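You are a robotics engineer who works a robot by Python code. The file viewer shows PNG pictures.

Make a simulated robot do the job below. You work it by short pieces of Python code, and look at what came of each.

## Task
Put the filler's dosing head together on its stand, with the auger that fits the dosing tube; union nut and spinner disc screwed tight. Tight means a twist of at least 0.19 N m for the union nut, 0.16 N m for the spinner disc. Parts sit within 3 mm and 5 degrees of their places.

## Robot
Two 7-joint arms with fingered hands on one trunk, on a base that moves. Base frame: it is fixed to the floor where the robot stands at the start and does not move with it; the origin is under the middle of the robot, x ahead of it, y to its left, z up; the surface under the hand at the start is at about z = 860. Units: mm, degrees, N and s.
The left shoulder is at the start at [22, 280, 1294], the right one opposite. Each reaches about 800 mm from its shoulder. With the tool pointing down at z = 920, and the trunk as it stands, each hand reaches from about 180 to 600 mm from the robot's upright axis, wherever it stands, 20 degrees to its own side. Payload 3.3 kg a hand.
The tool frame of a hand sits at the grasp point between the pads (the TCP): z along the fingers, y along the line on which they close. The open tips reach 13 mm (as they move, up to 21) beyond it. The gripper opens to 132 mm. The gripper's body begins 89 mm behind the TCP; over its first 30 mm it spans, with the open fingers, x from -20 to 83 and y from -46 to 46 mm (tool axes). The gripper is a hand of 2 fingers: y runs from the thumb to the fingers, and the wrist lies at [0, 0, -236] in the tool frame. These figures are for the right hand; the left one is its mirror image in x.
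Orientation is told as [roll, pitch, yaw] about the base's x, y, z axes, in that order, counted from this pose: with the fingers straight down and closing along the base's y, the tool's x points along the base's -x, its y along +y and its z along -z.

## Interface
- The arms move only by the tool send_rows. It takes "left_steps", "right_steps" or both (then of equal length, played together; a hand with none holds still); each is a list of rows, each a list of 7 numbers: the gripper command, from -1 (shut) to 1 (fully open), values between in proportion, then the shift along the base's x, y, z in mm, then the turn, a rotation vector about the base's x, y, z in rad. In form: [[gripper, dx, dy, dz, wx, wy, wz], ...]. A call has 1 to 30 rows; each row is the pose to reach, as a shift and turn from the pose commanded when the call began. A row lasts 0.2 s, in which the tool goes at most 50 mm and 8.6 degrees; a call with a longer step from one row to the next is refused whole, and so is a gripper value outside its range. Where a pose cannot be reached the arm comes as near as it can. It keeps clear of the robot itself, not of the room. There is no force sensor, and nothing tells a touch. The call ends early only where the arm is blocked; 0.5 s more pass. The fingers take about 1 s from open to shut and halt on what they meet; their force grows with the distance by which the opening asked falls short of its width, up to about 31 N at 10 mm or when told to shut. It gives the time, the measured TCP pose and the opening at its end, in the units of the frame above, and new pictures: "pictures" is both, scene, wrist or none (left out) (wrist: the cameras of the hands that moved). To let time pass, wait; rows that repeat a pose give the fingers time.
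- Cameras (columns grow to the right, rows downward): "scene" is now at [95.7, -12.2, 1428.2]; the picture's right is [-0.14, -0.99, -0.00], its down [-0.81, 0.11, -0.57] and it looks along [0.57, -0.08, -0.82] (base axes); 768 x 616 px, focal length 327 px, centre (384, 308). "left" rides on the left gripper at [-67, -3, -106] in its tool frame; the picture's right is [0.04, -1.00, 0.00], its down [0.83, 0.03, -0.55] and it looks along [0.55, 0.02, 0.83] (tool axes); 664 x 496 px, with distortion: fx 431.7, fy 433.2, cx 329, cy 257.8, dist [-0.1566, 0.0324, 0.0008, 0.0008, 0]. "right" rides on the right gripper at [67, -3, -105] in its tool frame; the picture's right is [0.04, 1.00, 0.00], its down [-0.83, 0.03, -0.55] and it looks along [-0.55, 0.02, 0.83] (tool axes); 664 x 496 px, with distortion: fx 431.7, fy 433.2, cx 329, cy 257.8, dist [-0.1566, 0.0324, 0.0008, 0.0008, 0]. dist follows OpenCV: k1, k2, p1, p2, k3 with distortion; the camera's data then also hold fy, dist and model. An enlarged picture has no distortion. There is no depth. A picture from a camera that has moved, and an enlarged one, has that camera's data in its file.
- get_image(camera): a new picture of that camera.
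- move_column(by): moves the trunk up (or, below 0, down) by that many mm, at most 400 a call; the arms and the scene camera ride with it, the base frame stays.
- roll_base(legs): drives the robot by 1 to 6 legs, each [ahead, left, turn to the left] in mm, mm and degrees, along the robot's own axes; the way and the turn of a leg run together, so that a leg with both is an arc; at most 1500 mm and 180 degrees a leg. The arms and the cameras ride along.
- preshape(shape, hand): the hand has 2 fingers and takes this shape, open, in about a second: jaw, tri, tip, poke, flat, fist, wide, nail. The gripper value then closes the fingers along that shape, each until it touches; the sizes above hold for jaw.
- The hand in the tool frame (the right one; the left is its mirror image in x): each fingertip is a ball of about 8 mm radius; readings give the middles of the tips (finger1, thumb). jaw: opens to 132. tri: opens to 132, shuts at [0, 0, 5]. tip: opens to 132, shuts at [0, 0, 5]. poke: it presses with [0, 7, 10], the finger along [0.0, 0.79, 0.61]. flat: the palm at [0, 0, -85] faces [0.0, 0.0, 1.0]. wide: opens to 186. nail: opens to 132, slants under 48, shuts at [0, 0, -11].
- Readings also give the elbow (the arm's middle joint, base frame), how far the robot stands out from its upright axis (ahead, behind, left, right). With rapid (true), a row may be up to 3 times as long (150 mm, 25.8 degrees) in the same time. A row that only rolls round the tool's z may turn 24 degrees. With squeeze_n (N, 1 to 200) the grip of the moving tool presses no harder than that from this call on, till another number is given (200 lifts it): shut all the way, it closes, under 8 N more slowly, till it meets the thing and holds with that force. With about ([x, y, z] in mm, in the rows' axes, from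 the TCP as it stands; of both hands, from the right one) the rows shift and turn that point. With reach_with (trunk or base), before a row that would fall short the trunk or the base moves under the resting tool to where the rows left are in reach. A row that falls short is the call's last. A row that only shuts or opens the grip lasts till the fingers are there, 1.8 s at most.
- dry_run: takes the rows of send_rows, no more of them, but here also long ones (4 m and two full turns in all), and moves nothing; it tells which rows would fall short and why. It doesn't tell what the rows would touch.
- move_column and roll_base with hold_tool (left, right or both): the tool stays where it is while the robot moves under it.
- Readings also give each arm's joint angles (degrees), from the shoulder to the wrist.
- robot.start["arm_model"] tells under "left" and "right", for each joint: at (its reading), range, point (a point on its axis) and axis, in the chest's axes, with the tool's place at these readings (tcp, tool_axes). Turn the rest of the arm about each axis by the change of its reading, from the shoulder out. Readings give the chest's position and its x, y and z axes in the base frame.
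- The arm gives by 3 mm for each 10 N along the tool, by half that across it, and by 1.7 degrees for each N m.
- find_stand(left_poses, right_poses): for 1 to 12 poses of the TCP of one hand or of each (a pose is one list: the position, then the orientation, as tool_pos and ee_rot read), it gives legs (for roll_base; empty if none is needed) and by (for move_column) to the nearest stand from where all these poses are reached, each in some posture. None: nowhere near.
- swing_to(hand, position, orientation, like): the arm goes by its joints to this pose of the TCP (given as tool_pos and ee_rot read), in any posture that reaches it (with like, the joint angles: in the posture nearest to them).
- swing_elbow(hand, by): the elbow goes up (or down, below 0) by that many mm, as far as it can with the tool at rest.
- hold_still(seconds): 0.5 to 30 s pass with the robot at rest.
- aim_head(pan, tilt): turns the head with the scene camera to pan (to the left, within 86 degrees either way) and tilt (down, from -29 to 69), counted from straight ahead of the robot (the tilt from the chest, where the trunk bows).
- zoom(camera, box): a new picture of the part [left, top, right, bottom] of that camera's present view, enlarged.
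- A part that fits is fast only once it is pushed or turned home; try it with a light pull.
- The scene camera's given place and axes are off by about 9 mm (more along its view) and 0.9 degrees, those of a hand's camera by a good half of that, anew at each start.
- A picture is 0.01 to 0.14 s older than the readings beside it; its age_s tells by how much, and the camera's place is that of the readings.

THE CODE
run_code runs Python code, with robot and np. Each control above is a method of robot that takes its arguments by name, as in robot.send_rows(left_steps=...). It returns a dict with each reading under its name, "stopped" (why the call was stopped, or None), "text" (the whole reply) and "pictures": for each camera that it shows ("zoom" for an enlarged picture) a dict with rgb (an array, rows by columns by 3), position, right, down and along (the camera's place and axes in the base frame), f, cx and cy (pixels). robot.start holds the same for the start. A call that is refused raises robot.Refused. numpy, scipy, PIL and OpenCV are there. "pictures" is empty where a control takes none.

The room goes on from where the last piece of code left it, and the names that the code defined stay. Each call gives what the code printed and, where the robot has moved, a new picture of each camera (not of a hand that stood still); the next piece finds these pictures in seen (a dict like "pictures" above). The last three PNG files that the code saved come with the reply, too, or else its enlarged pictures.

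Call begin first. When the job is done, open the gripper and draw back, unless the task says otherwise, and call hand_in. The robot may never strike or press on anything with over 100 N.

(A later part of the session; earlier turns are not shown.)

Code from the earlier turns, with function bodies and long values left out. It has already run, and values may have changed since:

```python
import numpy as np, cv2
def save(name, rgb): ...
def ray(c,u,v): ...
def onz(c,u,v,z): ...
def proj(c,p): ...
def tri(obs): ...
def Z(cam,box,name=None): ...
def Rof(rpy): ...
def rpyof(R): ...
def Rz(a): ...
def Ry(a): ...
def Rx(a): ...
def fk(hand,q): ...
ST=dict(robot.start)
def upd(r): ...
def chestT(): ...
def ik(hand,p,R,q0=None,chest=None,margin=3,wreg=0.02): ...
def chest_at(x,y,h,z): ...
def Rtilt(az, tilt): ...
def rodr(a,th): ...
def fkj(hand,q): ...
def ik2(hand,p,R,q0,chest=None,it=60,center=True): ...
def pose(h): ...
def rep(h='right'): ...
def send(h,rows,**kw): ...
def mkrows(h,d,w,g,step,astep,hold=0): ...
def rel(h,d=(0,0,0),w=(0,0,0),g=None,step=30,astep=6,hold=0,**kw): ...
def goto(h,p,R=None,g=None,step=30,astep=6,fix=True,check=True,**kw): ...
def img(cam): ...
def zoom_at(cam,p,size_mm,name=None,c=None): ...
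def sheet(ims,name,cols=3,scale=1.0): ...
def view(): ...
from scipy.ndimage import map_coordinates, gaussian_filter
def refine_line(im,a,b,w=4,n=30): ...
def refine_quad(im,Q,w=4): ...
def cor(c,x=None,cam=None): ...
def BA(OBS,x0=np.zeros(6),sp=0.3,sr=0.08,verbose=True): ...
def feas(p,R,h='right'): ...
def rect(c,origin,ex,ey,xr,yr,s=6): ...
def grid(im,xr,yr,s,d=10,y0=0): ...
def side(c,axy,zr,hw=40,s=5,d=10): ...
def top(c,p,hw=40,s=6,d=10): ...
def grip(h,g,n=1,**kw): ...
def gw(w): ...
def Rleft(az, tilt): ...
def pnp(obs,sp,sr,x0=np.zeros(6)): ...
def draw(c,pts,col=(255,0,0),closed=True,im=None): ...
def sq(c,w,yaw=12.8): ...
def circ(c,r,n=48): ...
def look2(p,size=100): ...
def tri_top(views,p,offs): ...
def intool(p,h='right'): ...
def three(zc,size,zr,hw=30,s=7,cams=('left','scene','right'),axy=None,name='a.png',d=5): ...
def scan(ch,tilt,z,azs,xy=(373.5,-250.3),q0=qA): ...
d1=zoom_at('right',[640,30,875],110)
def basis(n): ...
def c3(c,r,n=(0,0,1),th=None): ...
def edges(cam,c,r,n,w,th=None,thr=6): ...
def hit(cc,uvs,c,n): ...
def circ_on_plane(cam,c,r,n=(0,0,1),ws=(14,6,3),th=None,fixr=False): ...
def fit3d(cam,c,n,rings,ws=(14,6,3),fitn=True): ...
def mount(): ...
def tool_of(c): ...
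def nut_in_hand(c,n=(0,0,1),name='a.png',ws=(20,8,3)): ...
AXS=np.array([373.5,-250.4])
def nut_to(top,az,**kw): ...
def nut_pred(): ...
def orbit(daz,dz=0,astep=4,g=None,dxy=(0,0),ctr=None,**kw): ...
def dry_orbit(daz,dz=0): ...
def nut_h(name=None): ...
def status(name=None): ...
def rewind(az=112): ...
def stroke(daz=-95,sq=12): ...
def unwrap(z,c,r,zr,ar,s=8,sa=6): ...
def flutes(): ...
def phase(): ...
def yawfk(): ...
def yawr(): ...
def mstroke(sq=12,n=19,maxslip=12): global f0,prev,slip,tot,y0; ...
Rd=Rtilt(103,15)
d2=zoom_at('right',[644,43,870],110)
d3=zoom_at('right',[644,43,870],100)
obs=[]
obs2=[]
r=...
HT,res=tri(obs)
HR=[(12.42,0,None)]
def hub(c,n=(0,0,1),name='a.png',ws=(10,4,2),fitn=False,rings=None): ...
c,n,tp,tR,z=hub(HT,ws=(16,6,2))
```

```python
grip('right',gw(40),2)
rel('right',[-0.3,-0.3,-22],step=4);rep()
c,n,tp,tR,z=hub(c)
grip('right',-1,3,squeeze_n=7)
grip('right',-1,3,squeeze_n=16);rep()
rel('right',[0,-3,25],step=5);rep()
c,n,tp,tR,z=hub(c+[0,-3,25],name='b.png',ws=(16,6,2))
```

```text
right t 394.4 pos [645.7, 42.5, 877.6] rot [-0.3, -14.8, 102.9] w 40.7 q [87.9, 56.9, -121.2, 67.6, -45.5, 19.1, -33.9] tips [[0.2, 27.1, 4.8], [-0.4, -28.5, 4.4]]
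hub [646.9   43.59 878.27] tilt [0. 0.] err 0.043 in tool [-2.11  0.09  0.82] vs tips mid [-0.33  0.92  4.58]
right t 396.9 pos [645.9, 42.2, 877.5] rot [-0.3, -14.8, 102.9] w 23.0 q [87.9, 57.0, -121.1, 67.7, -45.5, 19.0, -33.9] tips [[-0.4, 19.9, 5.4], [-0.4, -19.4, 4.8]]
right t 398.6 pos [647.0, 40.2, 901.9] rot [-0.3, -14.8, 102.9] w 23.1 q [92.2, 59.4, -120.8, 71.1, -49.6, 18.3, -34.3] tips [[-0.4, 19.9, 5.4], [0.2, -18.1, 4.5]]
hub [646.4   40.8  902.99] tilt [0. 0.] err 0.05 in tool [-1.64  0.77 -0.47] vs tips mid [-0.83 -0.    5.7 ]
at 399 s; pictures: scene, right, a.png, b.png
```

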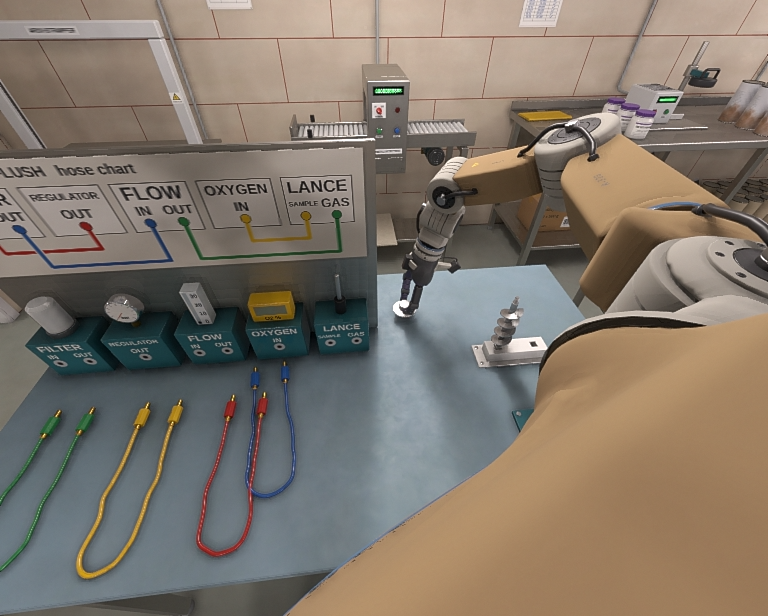

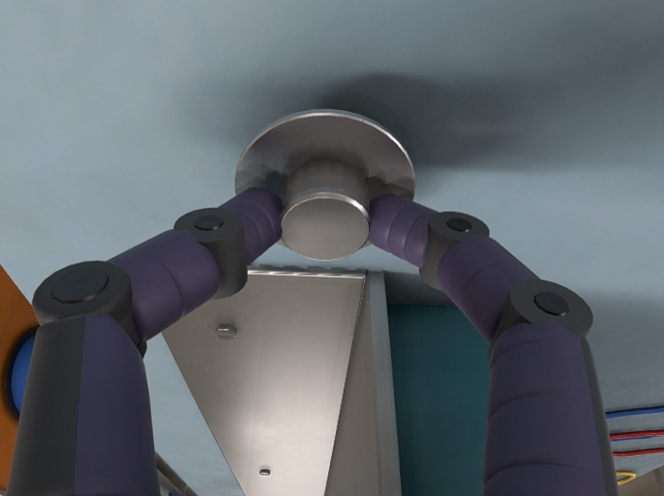

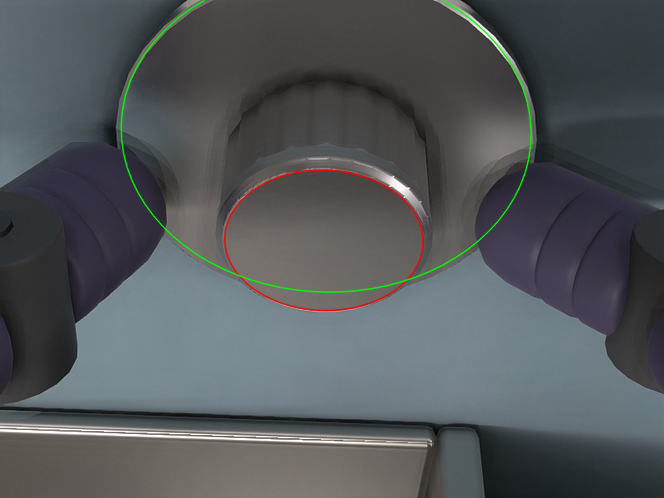

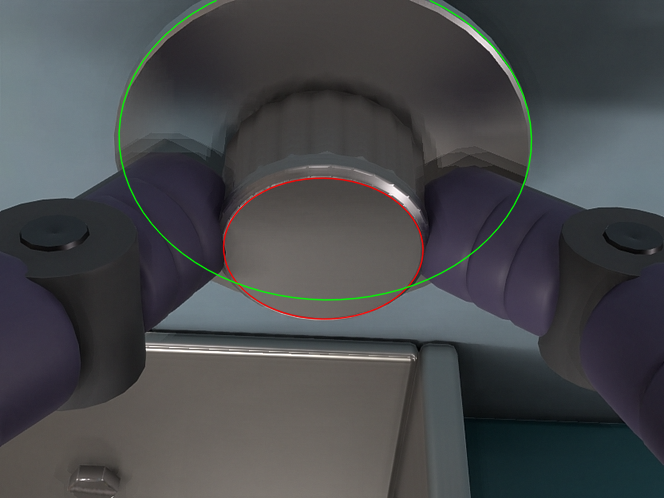

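```python
rel('right',[-10,-30,25],step=12)
Rd2=Rtilt(50,15)
print(feas([530,-5,877],Rd2),feas([530,-5,877],Rof([0,0,50])))
goto('right',[530,-5,925],Rd2,step=20,fix=False);rep()
a,R=pose('right');c,n,tp,tR,z=hub(a+R@np.array([-1.64,0.77,-0.47]),ws=(12,5,2))
rel('right',[0,0,-(a[2]-877.5)+6],step=8)
rel('right',[0,0,-6.8],step=1.5);rep()
grip('right',gw(34),2);grip('right',gw(48),2)
rel('right',[0,0,25],step=8)
a,R=pose('right');c,n,tp,tR,z=hub([c[0],c[1],879.3],ws=(16,5,2),name='b.png')
```

```text
(array([  75.,   73., -105.,  116.,  -52.,  -26.,   36.]), 0.0, 28, array([ 510., -246., 1260.])) (array([  88.,   61., -116.,  102.,  -63.,   -7.,   41.]), 0.0, 21, array([ 524., -181., 1277.]))
right t 402.0 pos [531.1, -4.5, 924.2] rot [0.1, -15.2, 49.7] w 23.1 q [93.3, 75.8, -114.8, 122.8, -59.6, -22.0, 43.6] tips [[-0.4, 19.9, 5.4], [0.2, -18.1, 4.5]]
hub [532.34  -3.05 926.16] tilt [0. 0.] err 0.039 in tool [-1.05  0.63 -1.14] vs tips mid [-0.86 -0.05  6.2 ]
right t 404.8 pos [530.2, -4.6, 877.6] rot [0.2, -15.1, 49.9] w 23.3 q [84.4, 72.9, -117.0, 116.8, -48.2, -25.4, 37.4] tips [[-0.4, 19.9, 5.4], [0.2, -18.1, 4.5]]
hub [531.09  -2.16 878.77] tilt [0. 0.] err 0.035 in tool [ 4.12  0.92 23.15] vs tips mid [ -0.25   1.24 -18.59]
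at 408 s; pictures: scene, right, a.png, b.png
```

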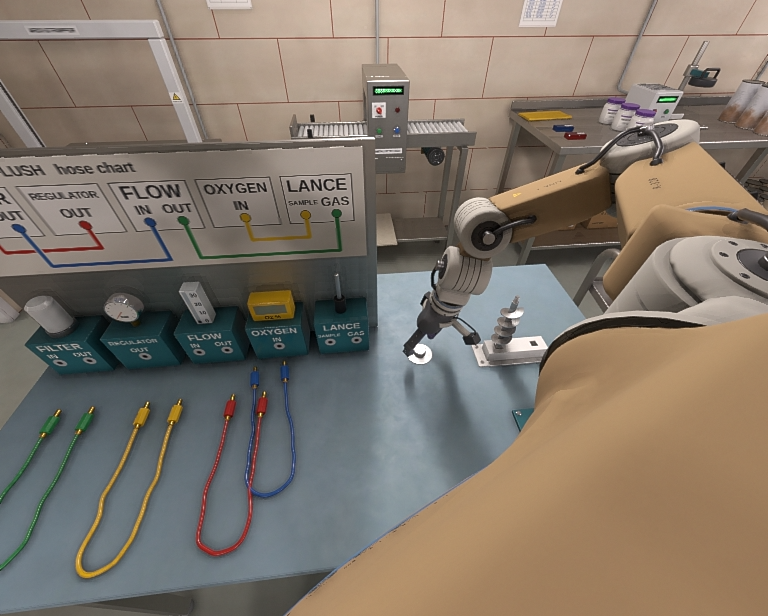

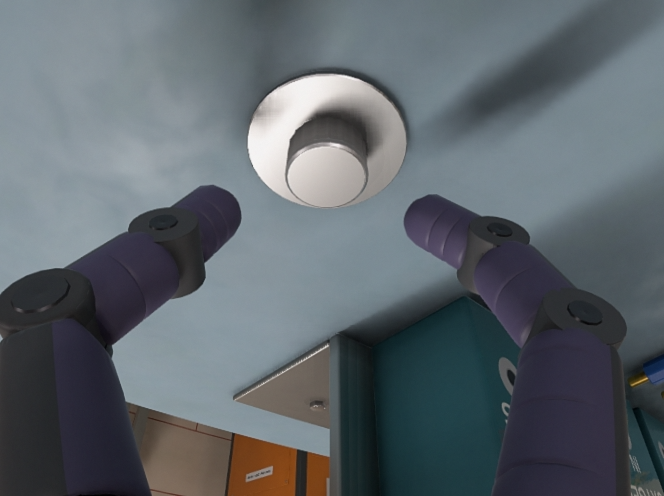

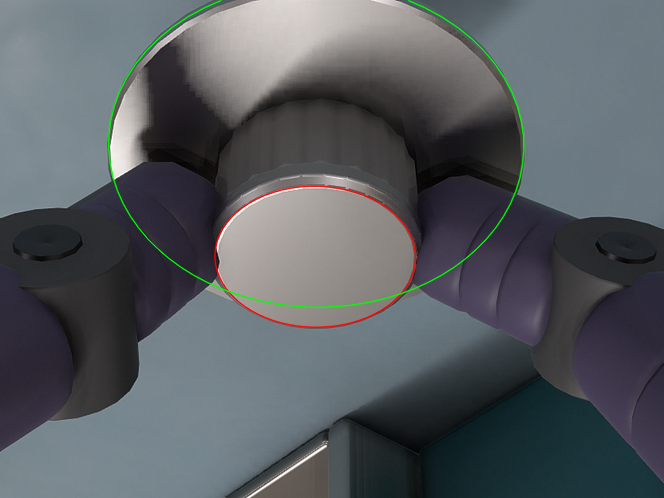

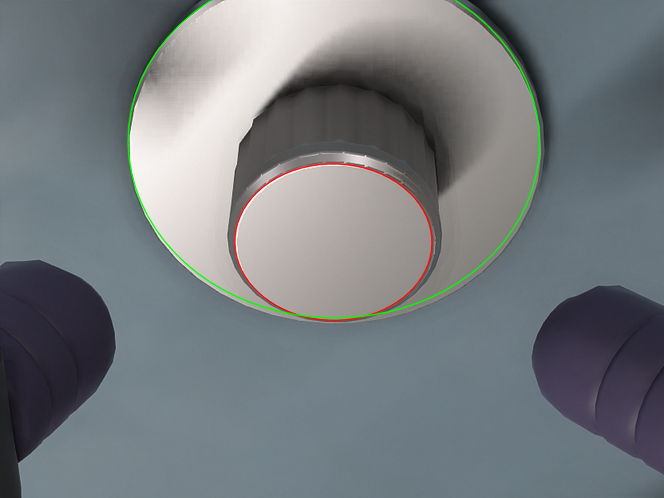

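```python
HT=np.array([531.1,-2.6,879.3])
goto('right',HT+[0,0,22],Rof([0,0,50]),step=10);rep()
c1,n,tp1,tR1,z=hub(HT,ws=(16,5,2));e1=tR1.T@(c1-tp1)
rel('right',w=[0,0,-90],astep=15);rep()
c2,n,tp2,tR2,z=hub(HT,ws=(16,5,2),name='b.png');e2=tR2.T@(c2-tp2)
print(e1,e2)
```

```text
right t 410.4 pos [532.7, -1.6, 900.9] rot [-0.1, 0.0, 50.1] w 47.3 q [95.1, 61.8, -118.8, 105.6, -65.5, -4.5, 43.9] tips [[-0.4, 31.8, 5.6], [-0.5, -32.4, 4.8]]
hub [531.63  -4.61 881.18] tilt [0. 0.] err 0.056 in tool [ 2.53 -0.21 20.42] vs tips mid [ -1.43  -2.07 -15.42]
right t 412.1 pos [532.3, -2.1, 901.6] rot [0.0, -0.1, -40.3] w 47.3 q [85.4, 63.1, -106.5, 104.0, -70.1, -7.5, 131.9] tips [[-0.4, 31.8, 5.6], [-0.5, -32.4, 4.8]]
hub [529.22  -3.27 881.36] tilt [0. 0.] err 0.057 in tool [ 0.09 -2.08 20.02] vs tips mid [ -1.37  -1.56 -15.02]
[ 2.53 -0.21 20.42] [ 0.09 -2.08 20.02]
at 412 s; pictures: scene, right, a.png, b.png
```

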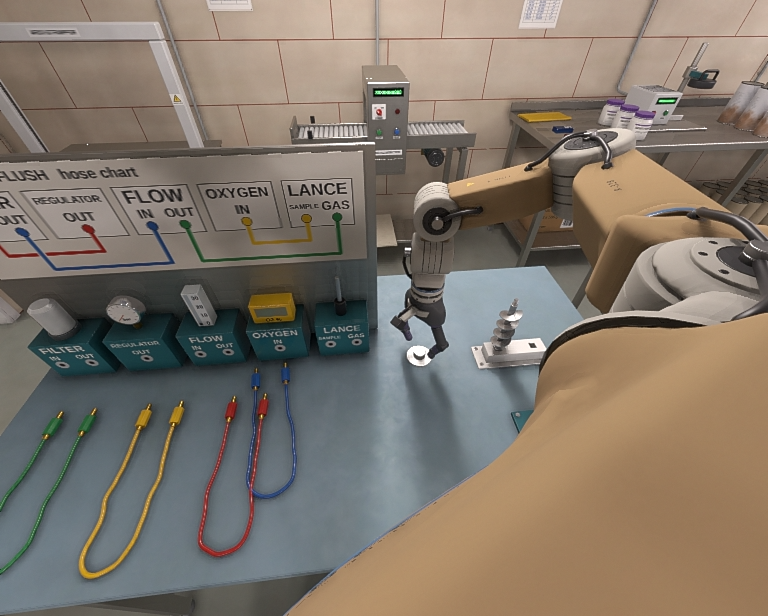

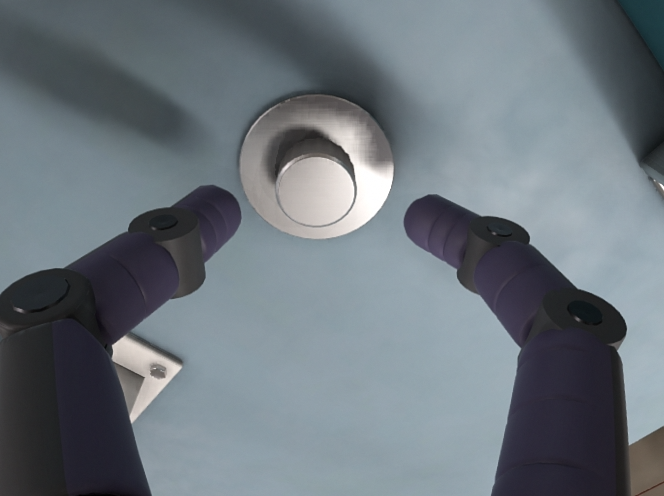

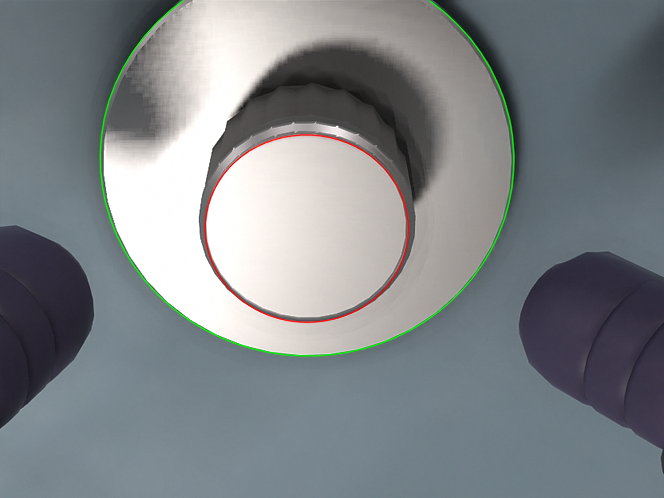

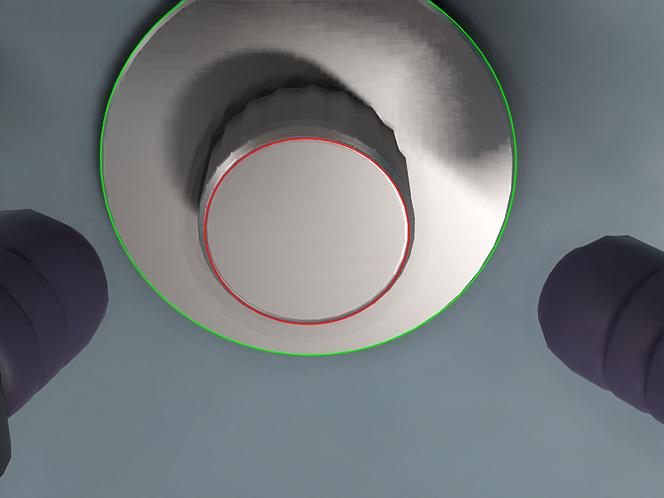

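```python
rel('right',[-1.2,-1.7,0],w=[0,0,90],astep=8)
grip('right',gw(40),2)
rel('right',[0,0,-23],step=4);rep()
c,n,tp,tR,z=hub(HT,ws=(12,5,2))
grip('right',-1,3,squeeze_n=7)
grip('right',-1,3,squeeze_n=18);rep()
rel('right',[0,0,25],step=5);rep()
c,n,tp,tR,z=hub(c+[0,0,25],name='b.png',ws=(16,6,2))
```

```text
right t 417.5 pos [531.6, -3.3, 877.6] rot [-0.1, 0.2, 49.8] w 40.0 q [90.9, 60.6, -119.5, 103.0, -61.5, -6.2, 42.4] tips [[0.2, 28.3, 5.4], [0.2, -27.7, 4.4]]
hub [531.3   -3.4  880.19] tilt [0. 0.] err 0.062 in tool [ 0.11  0.07 -2.02] vs tips mid [-0.12 -0.03  7.02]
right t 419.7 pos [531.6, -3.5, 877.2] rot [0.0, 0.2, 49.8] w 22.4 q [90.8, 60.7, -119.5, 103.0, -61.4, -6.2, 42.4] tips [[-0.3, 18.4, 4.6], [-0.5, -18.6, 4.3]]
right t 421.2 pos [531.0, -4.1, 902.6] rot [0.0, 0.2, 49.8] w 22.4 q [94.5, 62.3, -118.0, 106.1, -66.0, -4.8, 44.1] tips [[-0.3, 18.4, 4.6], [-0.5, -18.6, 4.3]]
hub [530.97  -4.99 906.48] tilt [0. 0.] err 0.052 in tool [ 0.44  0.06 -3.01] vs tips mid [-0.33 -0.3   8.01]
at 421 s; pictures: scene, right, a.png, b.png
```

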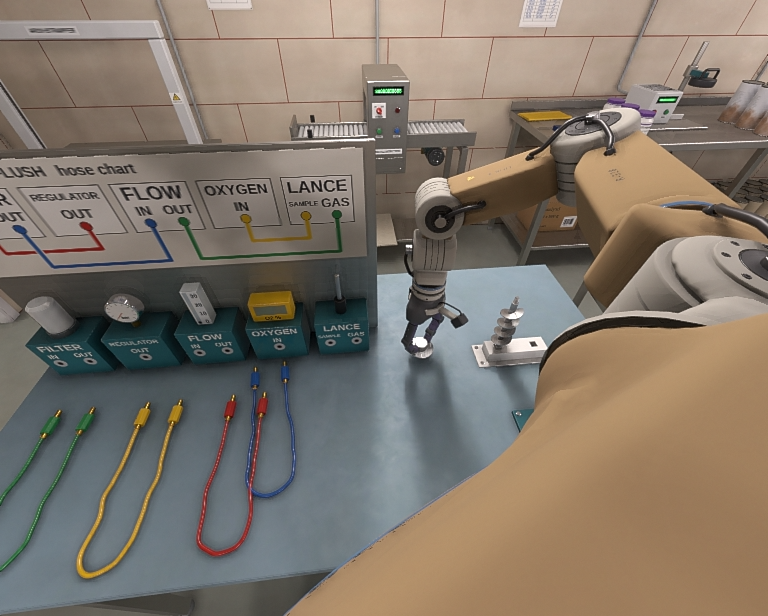

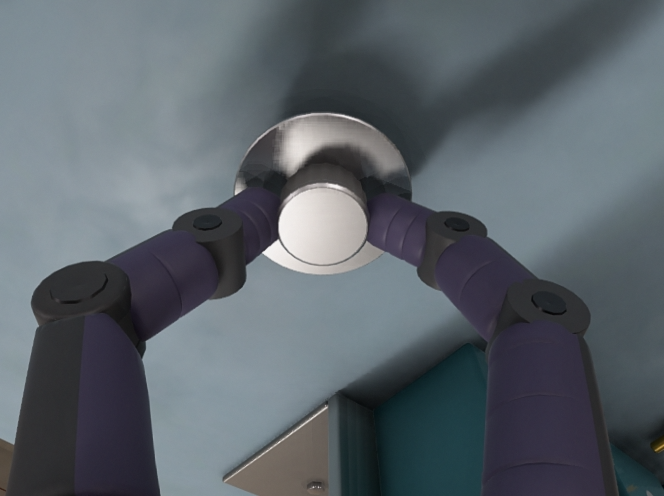

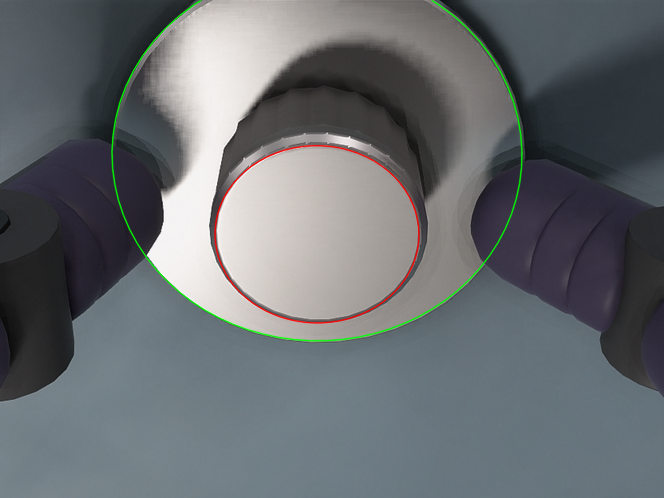

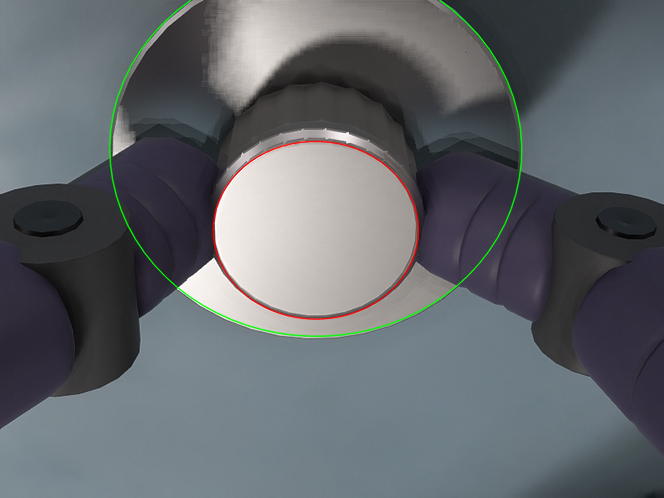

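```python
goto('right',[500,15,1125],Rof([0,0,70]),step=20,fix=False);rep()
r=upd(robot.roll_base(legs=[[0,0,-51.7]]));print(r['stopped'],ST['robot x, y, heading'],ST['chest position']);rep();rep('left')
upd(robot.aim_head(pan=-35,tilt=48))
goto('right',[373.5,-250.3,1135],Rof([0,0,18]),step=20,fix=False);rep()
Rl2=Rleft(-92,48);print(feas([380,-60,1005],Rl2,'left'))
goto('left',[340,60,1150],Rleft(-88,15),fix=False)
goto('left',[380,-60,1005],Rl2,fix=False);rep('left')
l1=zoom_at('left',[373.5,-250.3,1085],150,'a.png')
```

```text
right t 424.0 pos [499.4, 15.7, 1125.3] rot [0.3, -0.2, 69.9] w 22.4 q [143.9, 54.0, -130.8, 118.2, -81.0, 27.8, 37.2] tips [[-0.3, 18.4, 4.6], [-0.5, -18.6, 4.3]]
None [3.7, -0.0, -0.3] [4.6, -0.5, 1297.6]
right t 426.6 pos [321.1, -383.2, 1124.3] rot [0.4, -0.2, 18.0] w 22.5 q [143.8, 54.0, -130.7, 118.2, -80.9, 27.7, 37.4] tips [[-0.3, 18.4, 4.6], [-0.5, -18.6, 4.3]]
left t 426.6 pos [261.3, 258.6, 1182.0] rot [0.1, -0.1, 45.1] w 132.1 q [150.0, 41.2, -112.9, 135.2, -71.6, 43.4, -42.6] tips [[0.0, 74.1, 4.6], [0.3, -75.1, 4.6]]
right t 430.5 pos [373.5, -251.3, 1134.4] rot [0.3, -0.2, 18.0] w 22.5 q [133.1, 29.9, -120.0, 107.8, -72.2, 32.4, 55.1] tips [[-0.3, 18.4, 4.6], [-0.5, -18.6, 4.3]]
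(array([  84.,   18., -101.,   93.,  -31.,    8.,  -17.]), 0.0, 41, array([ 306.,  347., 1260.]))
left t 434.8 pos [379.6, -58.7, 1005.9] rot [-0.5, 48.2, 87.9] w 132.1 q [88.6, 18.4, -109.4, 96.1, -23.4, 7.7, -12.9] tips [[0.0, 74.1, 4.6], [0.3, -75.1, 4.6]]
at 435 s; pictures: scene, right, left, a.png
```

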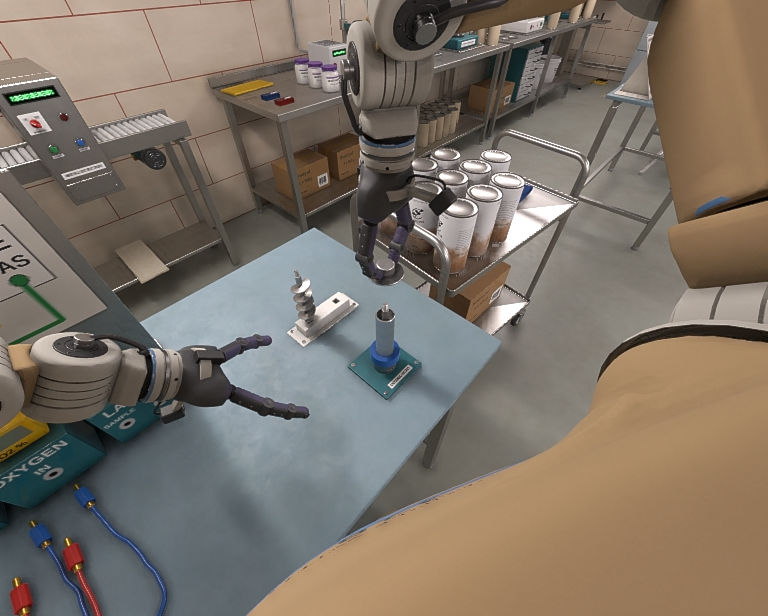

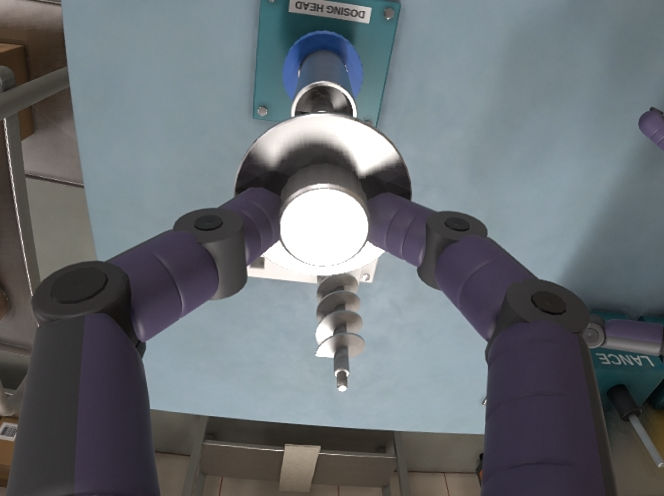

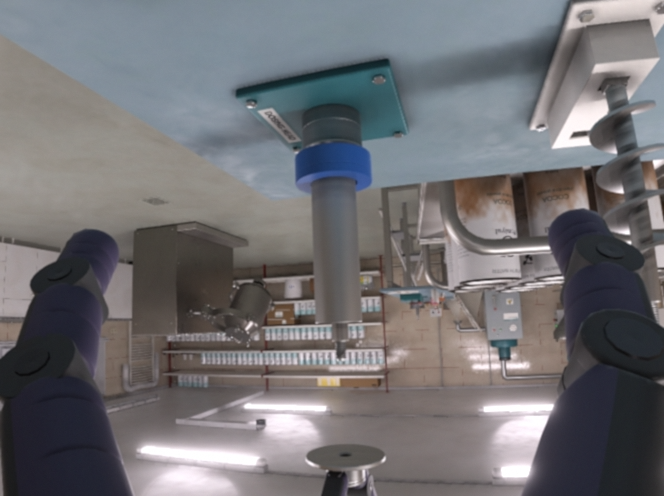

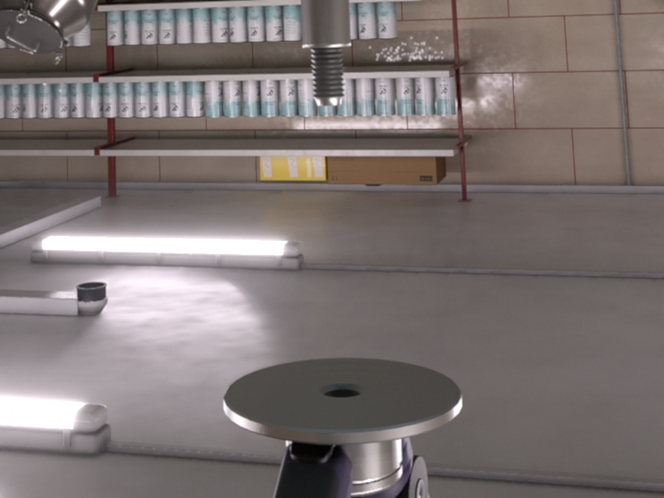

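```python
rel('right',[0,0,-15],w=[0,0,100],astep=8)
rel('right',[0,0,-15],w=[0,0,100],astep=8);rep()
a,R=pose('right');print(np.degrees(R[:2,2]))
goto('right',[373.5,-250.3,1076],Rof([0,0,218]),step=6);rep()
cs=three(1040,150,(990,1090),hw=36,s=7,axy=AXS,name='b.png')
```

```text
right t 441.6 pos [373.8, -249.8, 1106.4] rot [-0.1, 0.1, -141.9] w 22.2 q [133.3, 28.4, -126.9, 110.8, -63.9, 29.6, -141.3] tips [[0.1, 17.5, 5.3], [0.0, -17.9, 3.7]]
[0.02 0.14]
right t 443.5 pos [371.6, -249.9, 1076.7] rot [-0.1, 0.0, -142.0] w 22.2 q [129.4, 28.8, -127.5, 112.1, -62.0, 24.8, -139.9] tips [[0.1, 17.5, 5.3], [0.0, -17.9, 3.7]]
[array([-1.  ,  0.04]), array([-0.58, -0.82]), array([-0.67,  0.74])]
at 444 s; pictures: scene, right, b.png
```

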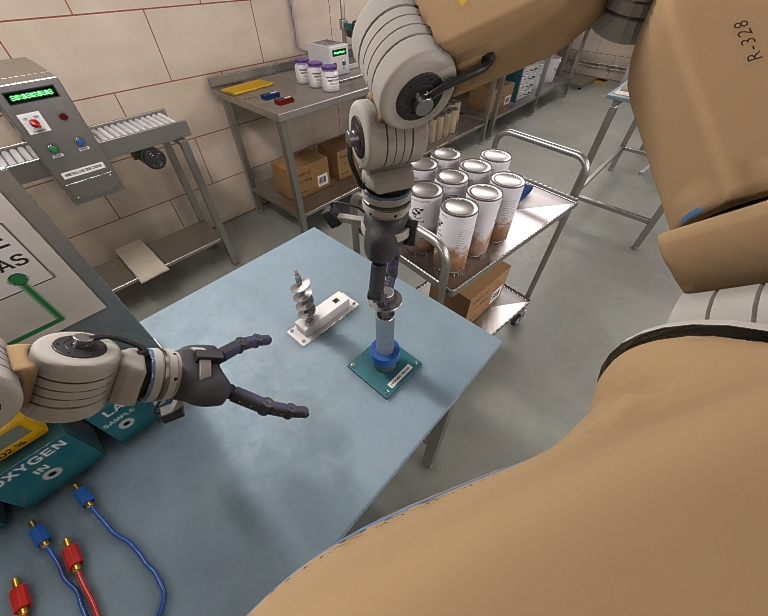

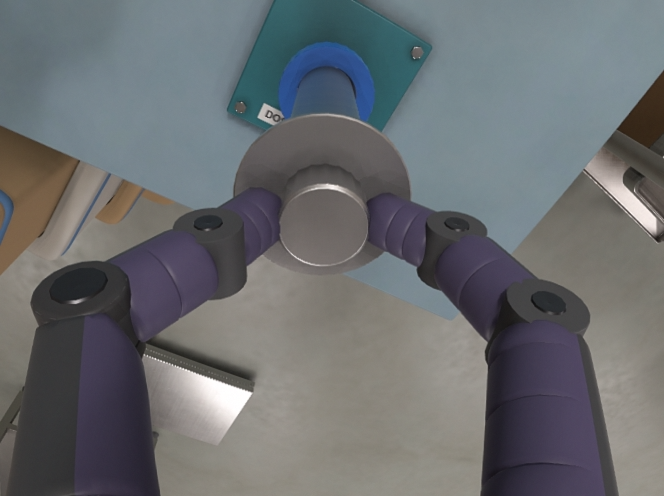

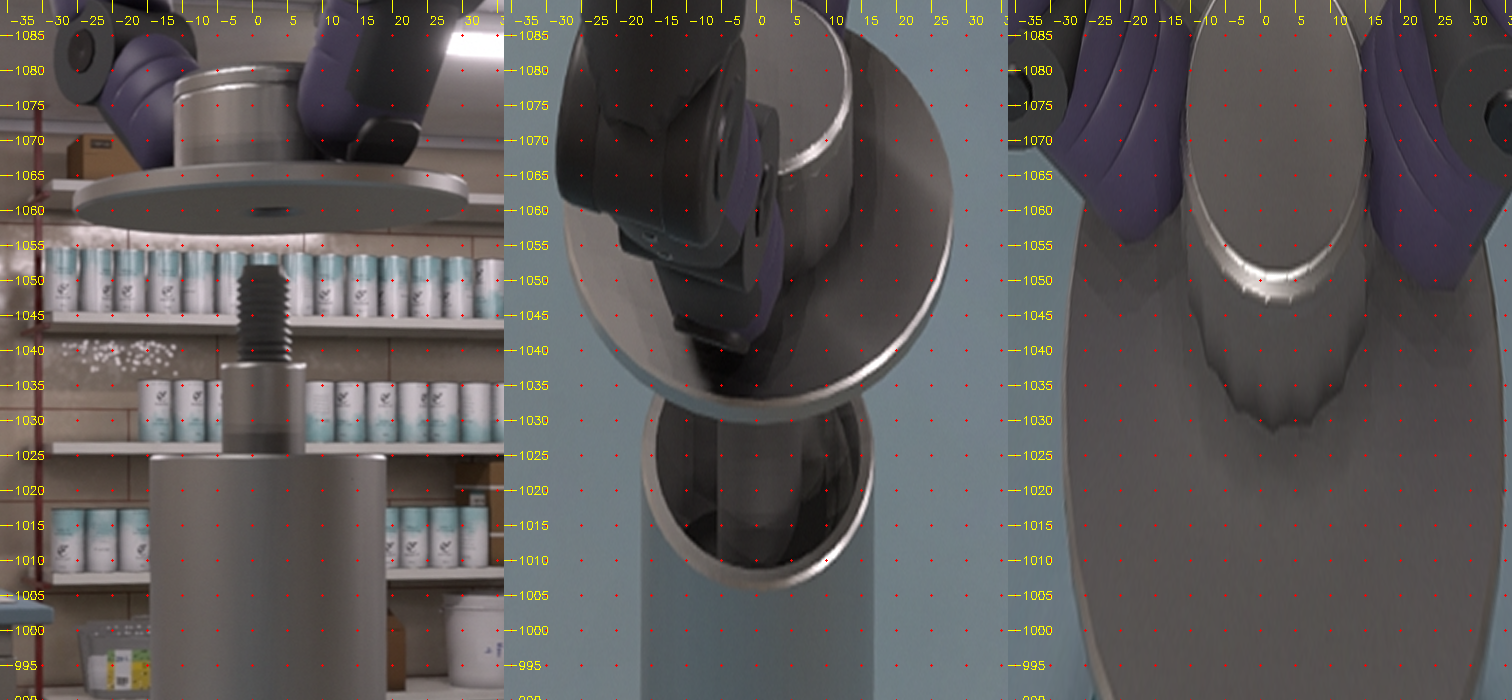

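```python
rel('right',[0.85,-0.85,-5],step=1.5);rep()
cs=three(1045,110,(1005,1085),hw=36,s=10,axy=AXS,name='b.png',cams=('left','scene'))
```

```text
right t 444.6 pos [373.6, -250.5, 1070.9] rot [-0.1, 0.0, -142.0] w 22.2 q [128.5, 28.8, -127.8, 111.8, -61.7, 24.1, -140.2] tips [[0.1, 17.5, 5.3], [0.0, -17.9, 3.7]]
[array([-1.  ,  0.04]), array([-0.58, -0.82])]
at 445 s; pictures: scene, right, b.png
```

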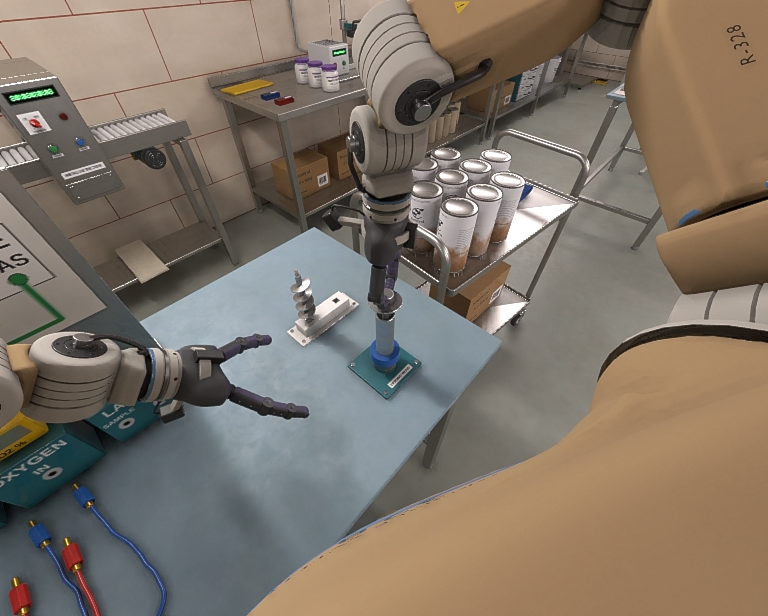

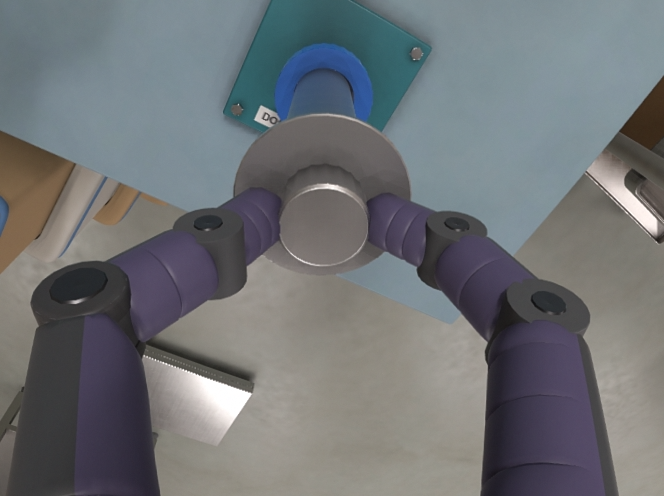

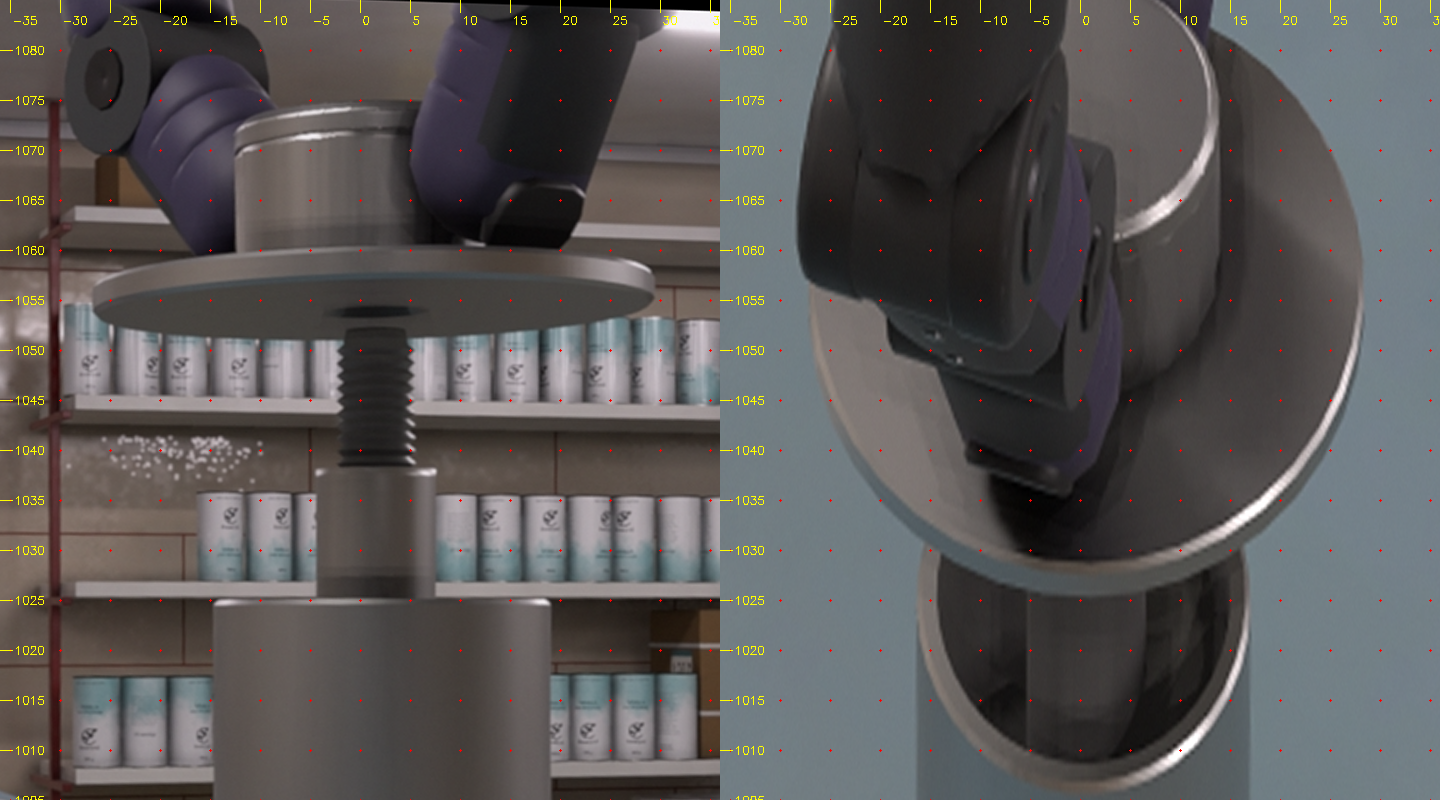

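```python
def disc_h(name=None):
    c=zoom_at('left',[AXS[0],AXS[1],1045],110);cc=cor(c)
    o=np.array([AXS[0],AXS[1],0.]);v=o-cc['position'];v[2]=0;v/=np.linalg.norm(v);ex=np.array([v[1],-v[0],0]);s=20
    zs=np.arange(1062,1018,-1/s)
    A=rect(cc,o-v*28,ex,[0,0,1],(-3,6),(1018,1062),s).astype(float).mean(1).mean(1)
    B=rect(cc,o-v*16.7,ex,[0,0,1],(-2,5),(1018,1062),s).astype(float).mean(1).mean(1)
    if name: save(name,side(c,AXS,(1015,1075),36,10,5)[0])
    return zs,gaussian_filter(A,2),gaussian_filter(B,2),c
ims=[]
for k in range(4):
    rel('right',[0,0,-2],step=1)
    c=disc_h()[3];ims.append(side(c,AXS,(1020,1075),33,8,5)[0])
    print(ST['right_tool_pos'],ST['right_gripper_width'],ST['right_joint angles'])
    if k==2: break
sheet(ims,'a.png',3)
```

```text
[374.0, -251.3, 1068.1] 22.2 [128.2, 28.7, -127.8, 111.9, -61.6, 23.7, -140.0]
[373.2, -250.1, 1066.8] 22.2 [127.9, 28.6, -127.9, 111.8, -61.5, 23.5, -140.0]
[374.1, -251.5, 1065.3] 22.2 [127.6, 28.7, -127.9, 111.8, -61.3, 23.1, -140.0]
at 447 s; pictures: scene, right, a.png
```

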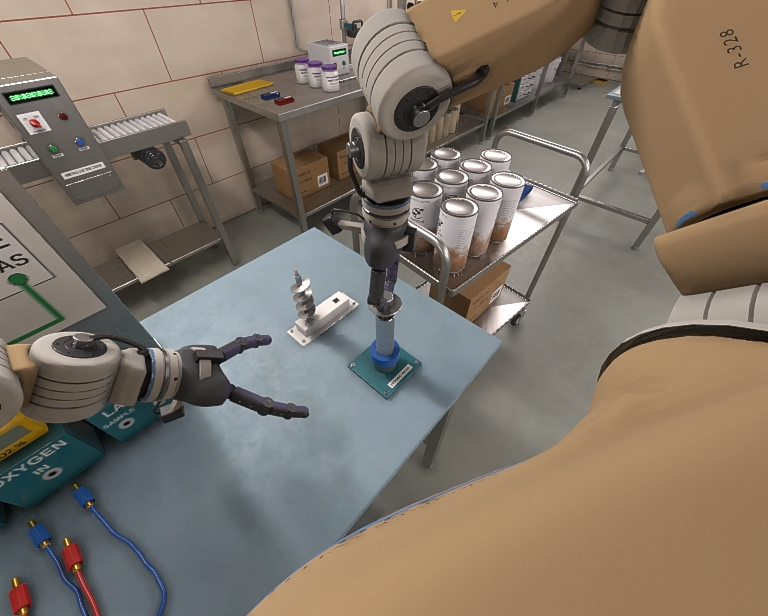

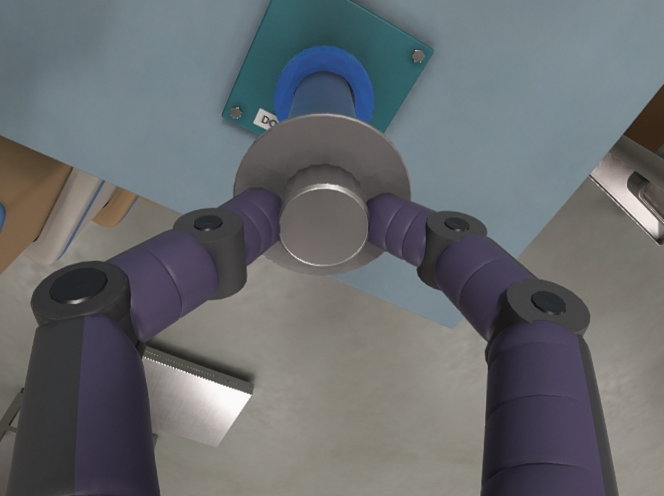

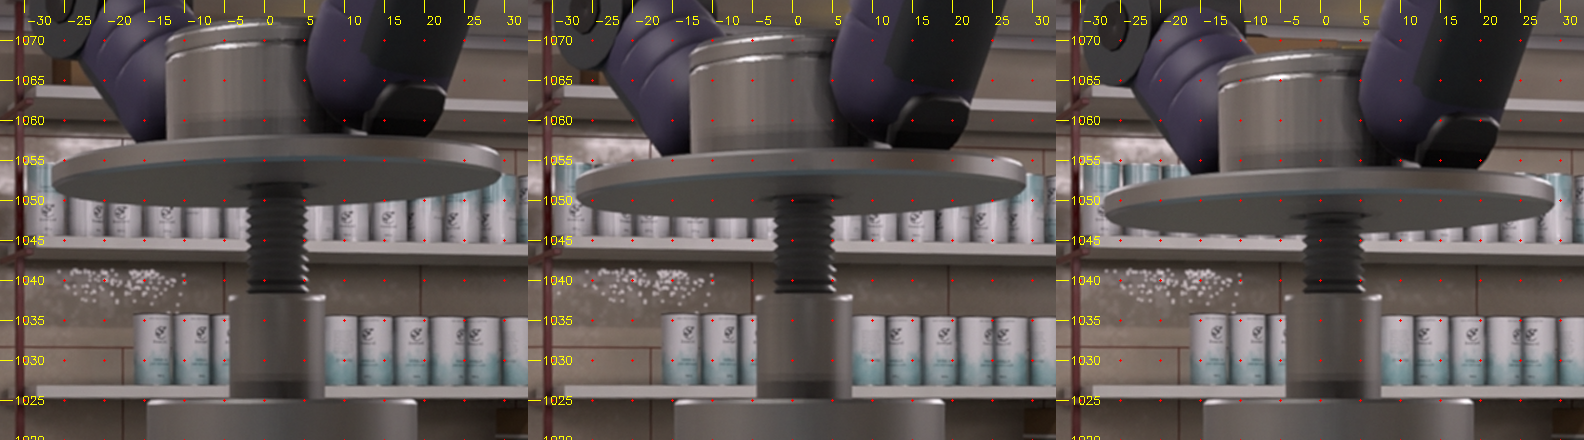

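```python
ims=[]
for k in range(3):
    rel('right',[0,0,-1.7],step=1)
    c=disc_h()[3];ims.append(side(c,AXS,(1020,1075),33,8,5)[0])
    print(ST['right_tool_pos'],ST['right_gripper_width'],ST['right_joint angles'])
sheet(ims,'a.png',3)
```

```text
[373.8, -250.6, 1063.3] 22.2 [127.4, 28.8, -128.0, 111.9, -61.2, 22.9, -140.0]
[374.5, -251.1, 1061.2] 22.2 [127.1, 28.7, -128.1, 111.9, -61.1, 22.6, -140.0]
[373.7, -251.0, 1060.6] 22.2 [126.9, 28.6, -128.1, 111.8, -61.0, 22.4, -139.9]
at 449 s; pictures: scene, right, a.png
```

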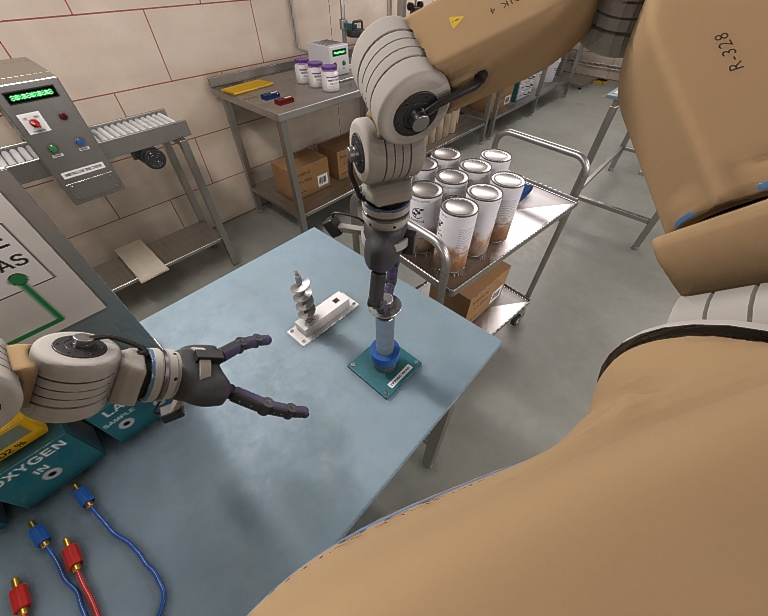

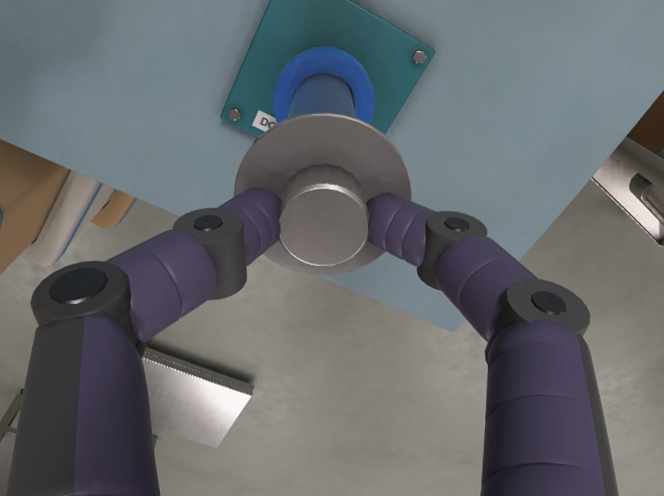

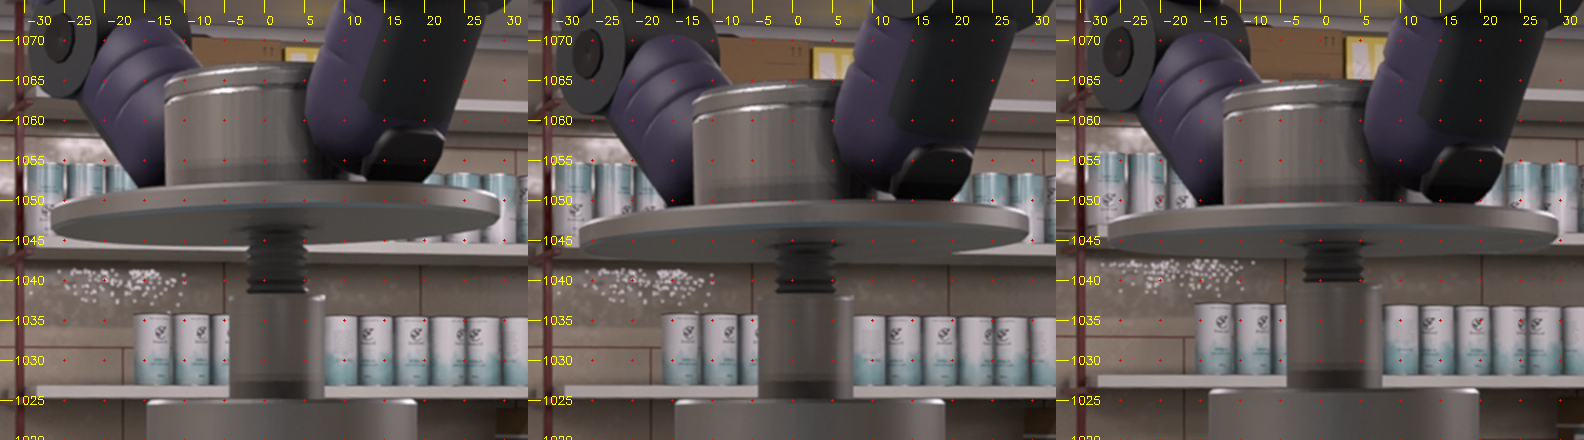

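```python
def gap(show=None):
    zs,A,B,c=disc_h()
    gB=np.gradient(B);m=(zs>1021)&(zs<1029);zt=zs[m][gB[m].argmax()]
    gA=np.gradient(A);m=(zs>zt+11)&(zs<zt+24);zd=zs[m][gA[m].argmin()]
    im=side(c,AXS,(1020,1065),33,8,5)[0]
    if show is not None: show.append(im)
    return round(float(zd-zt),2),round(float(zt),2)
ims=[];print(gap(ims))
rel('right',[0,0,-2],step=1);print(gap(ims),ST['right_tool_pos'])
def roll(d,dz=0,astep=8,**kw): return rel('right',[0,0,dz],[0,0,d],astep=astep,**kw)
roll(-60,-0.25);print(gap(ims),ST['right_tool_pos'],ST['right_ee_rot'],ST['right_gripper_width'])
roll(-90,-0.35);print(gap(ims),ST['right_tool_pos'],ST['right_ee_rot'],ST['right_gripper_width'])
sheet(ims,'a.png',2)
```

```text
(21.1, 1025.9)
(21.0, 1025.95) [373.8, -251.1, 1060.1]
(18.3, 1025.9) [374.1, -250.8, 1059.8] [0.2, -0.1, 157.9] 22.8
(20.45, 1025.8) [374.4, -250.5, 1059.4] [0.5, -0.1, 68.3] 22.9
at 455 s; pictures: scene, right, a.png
```

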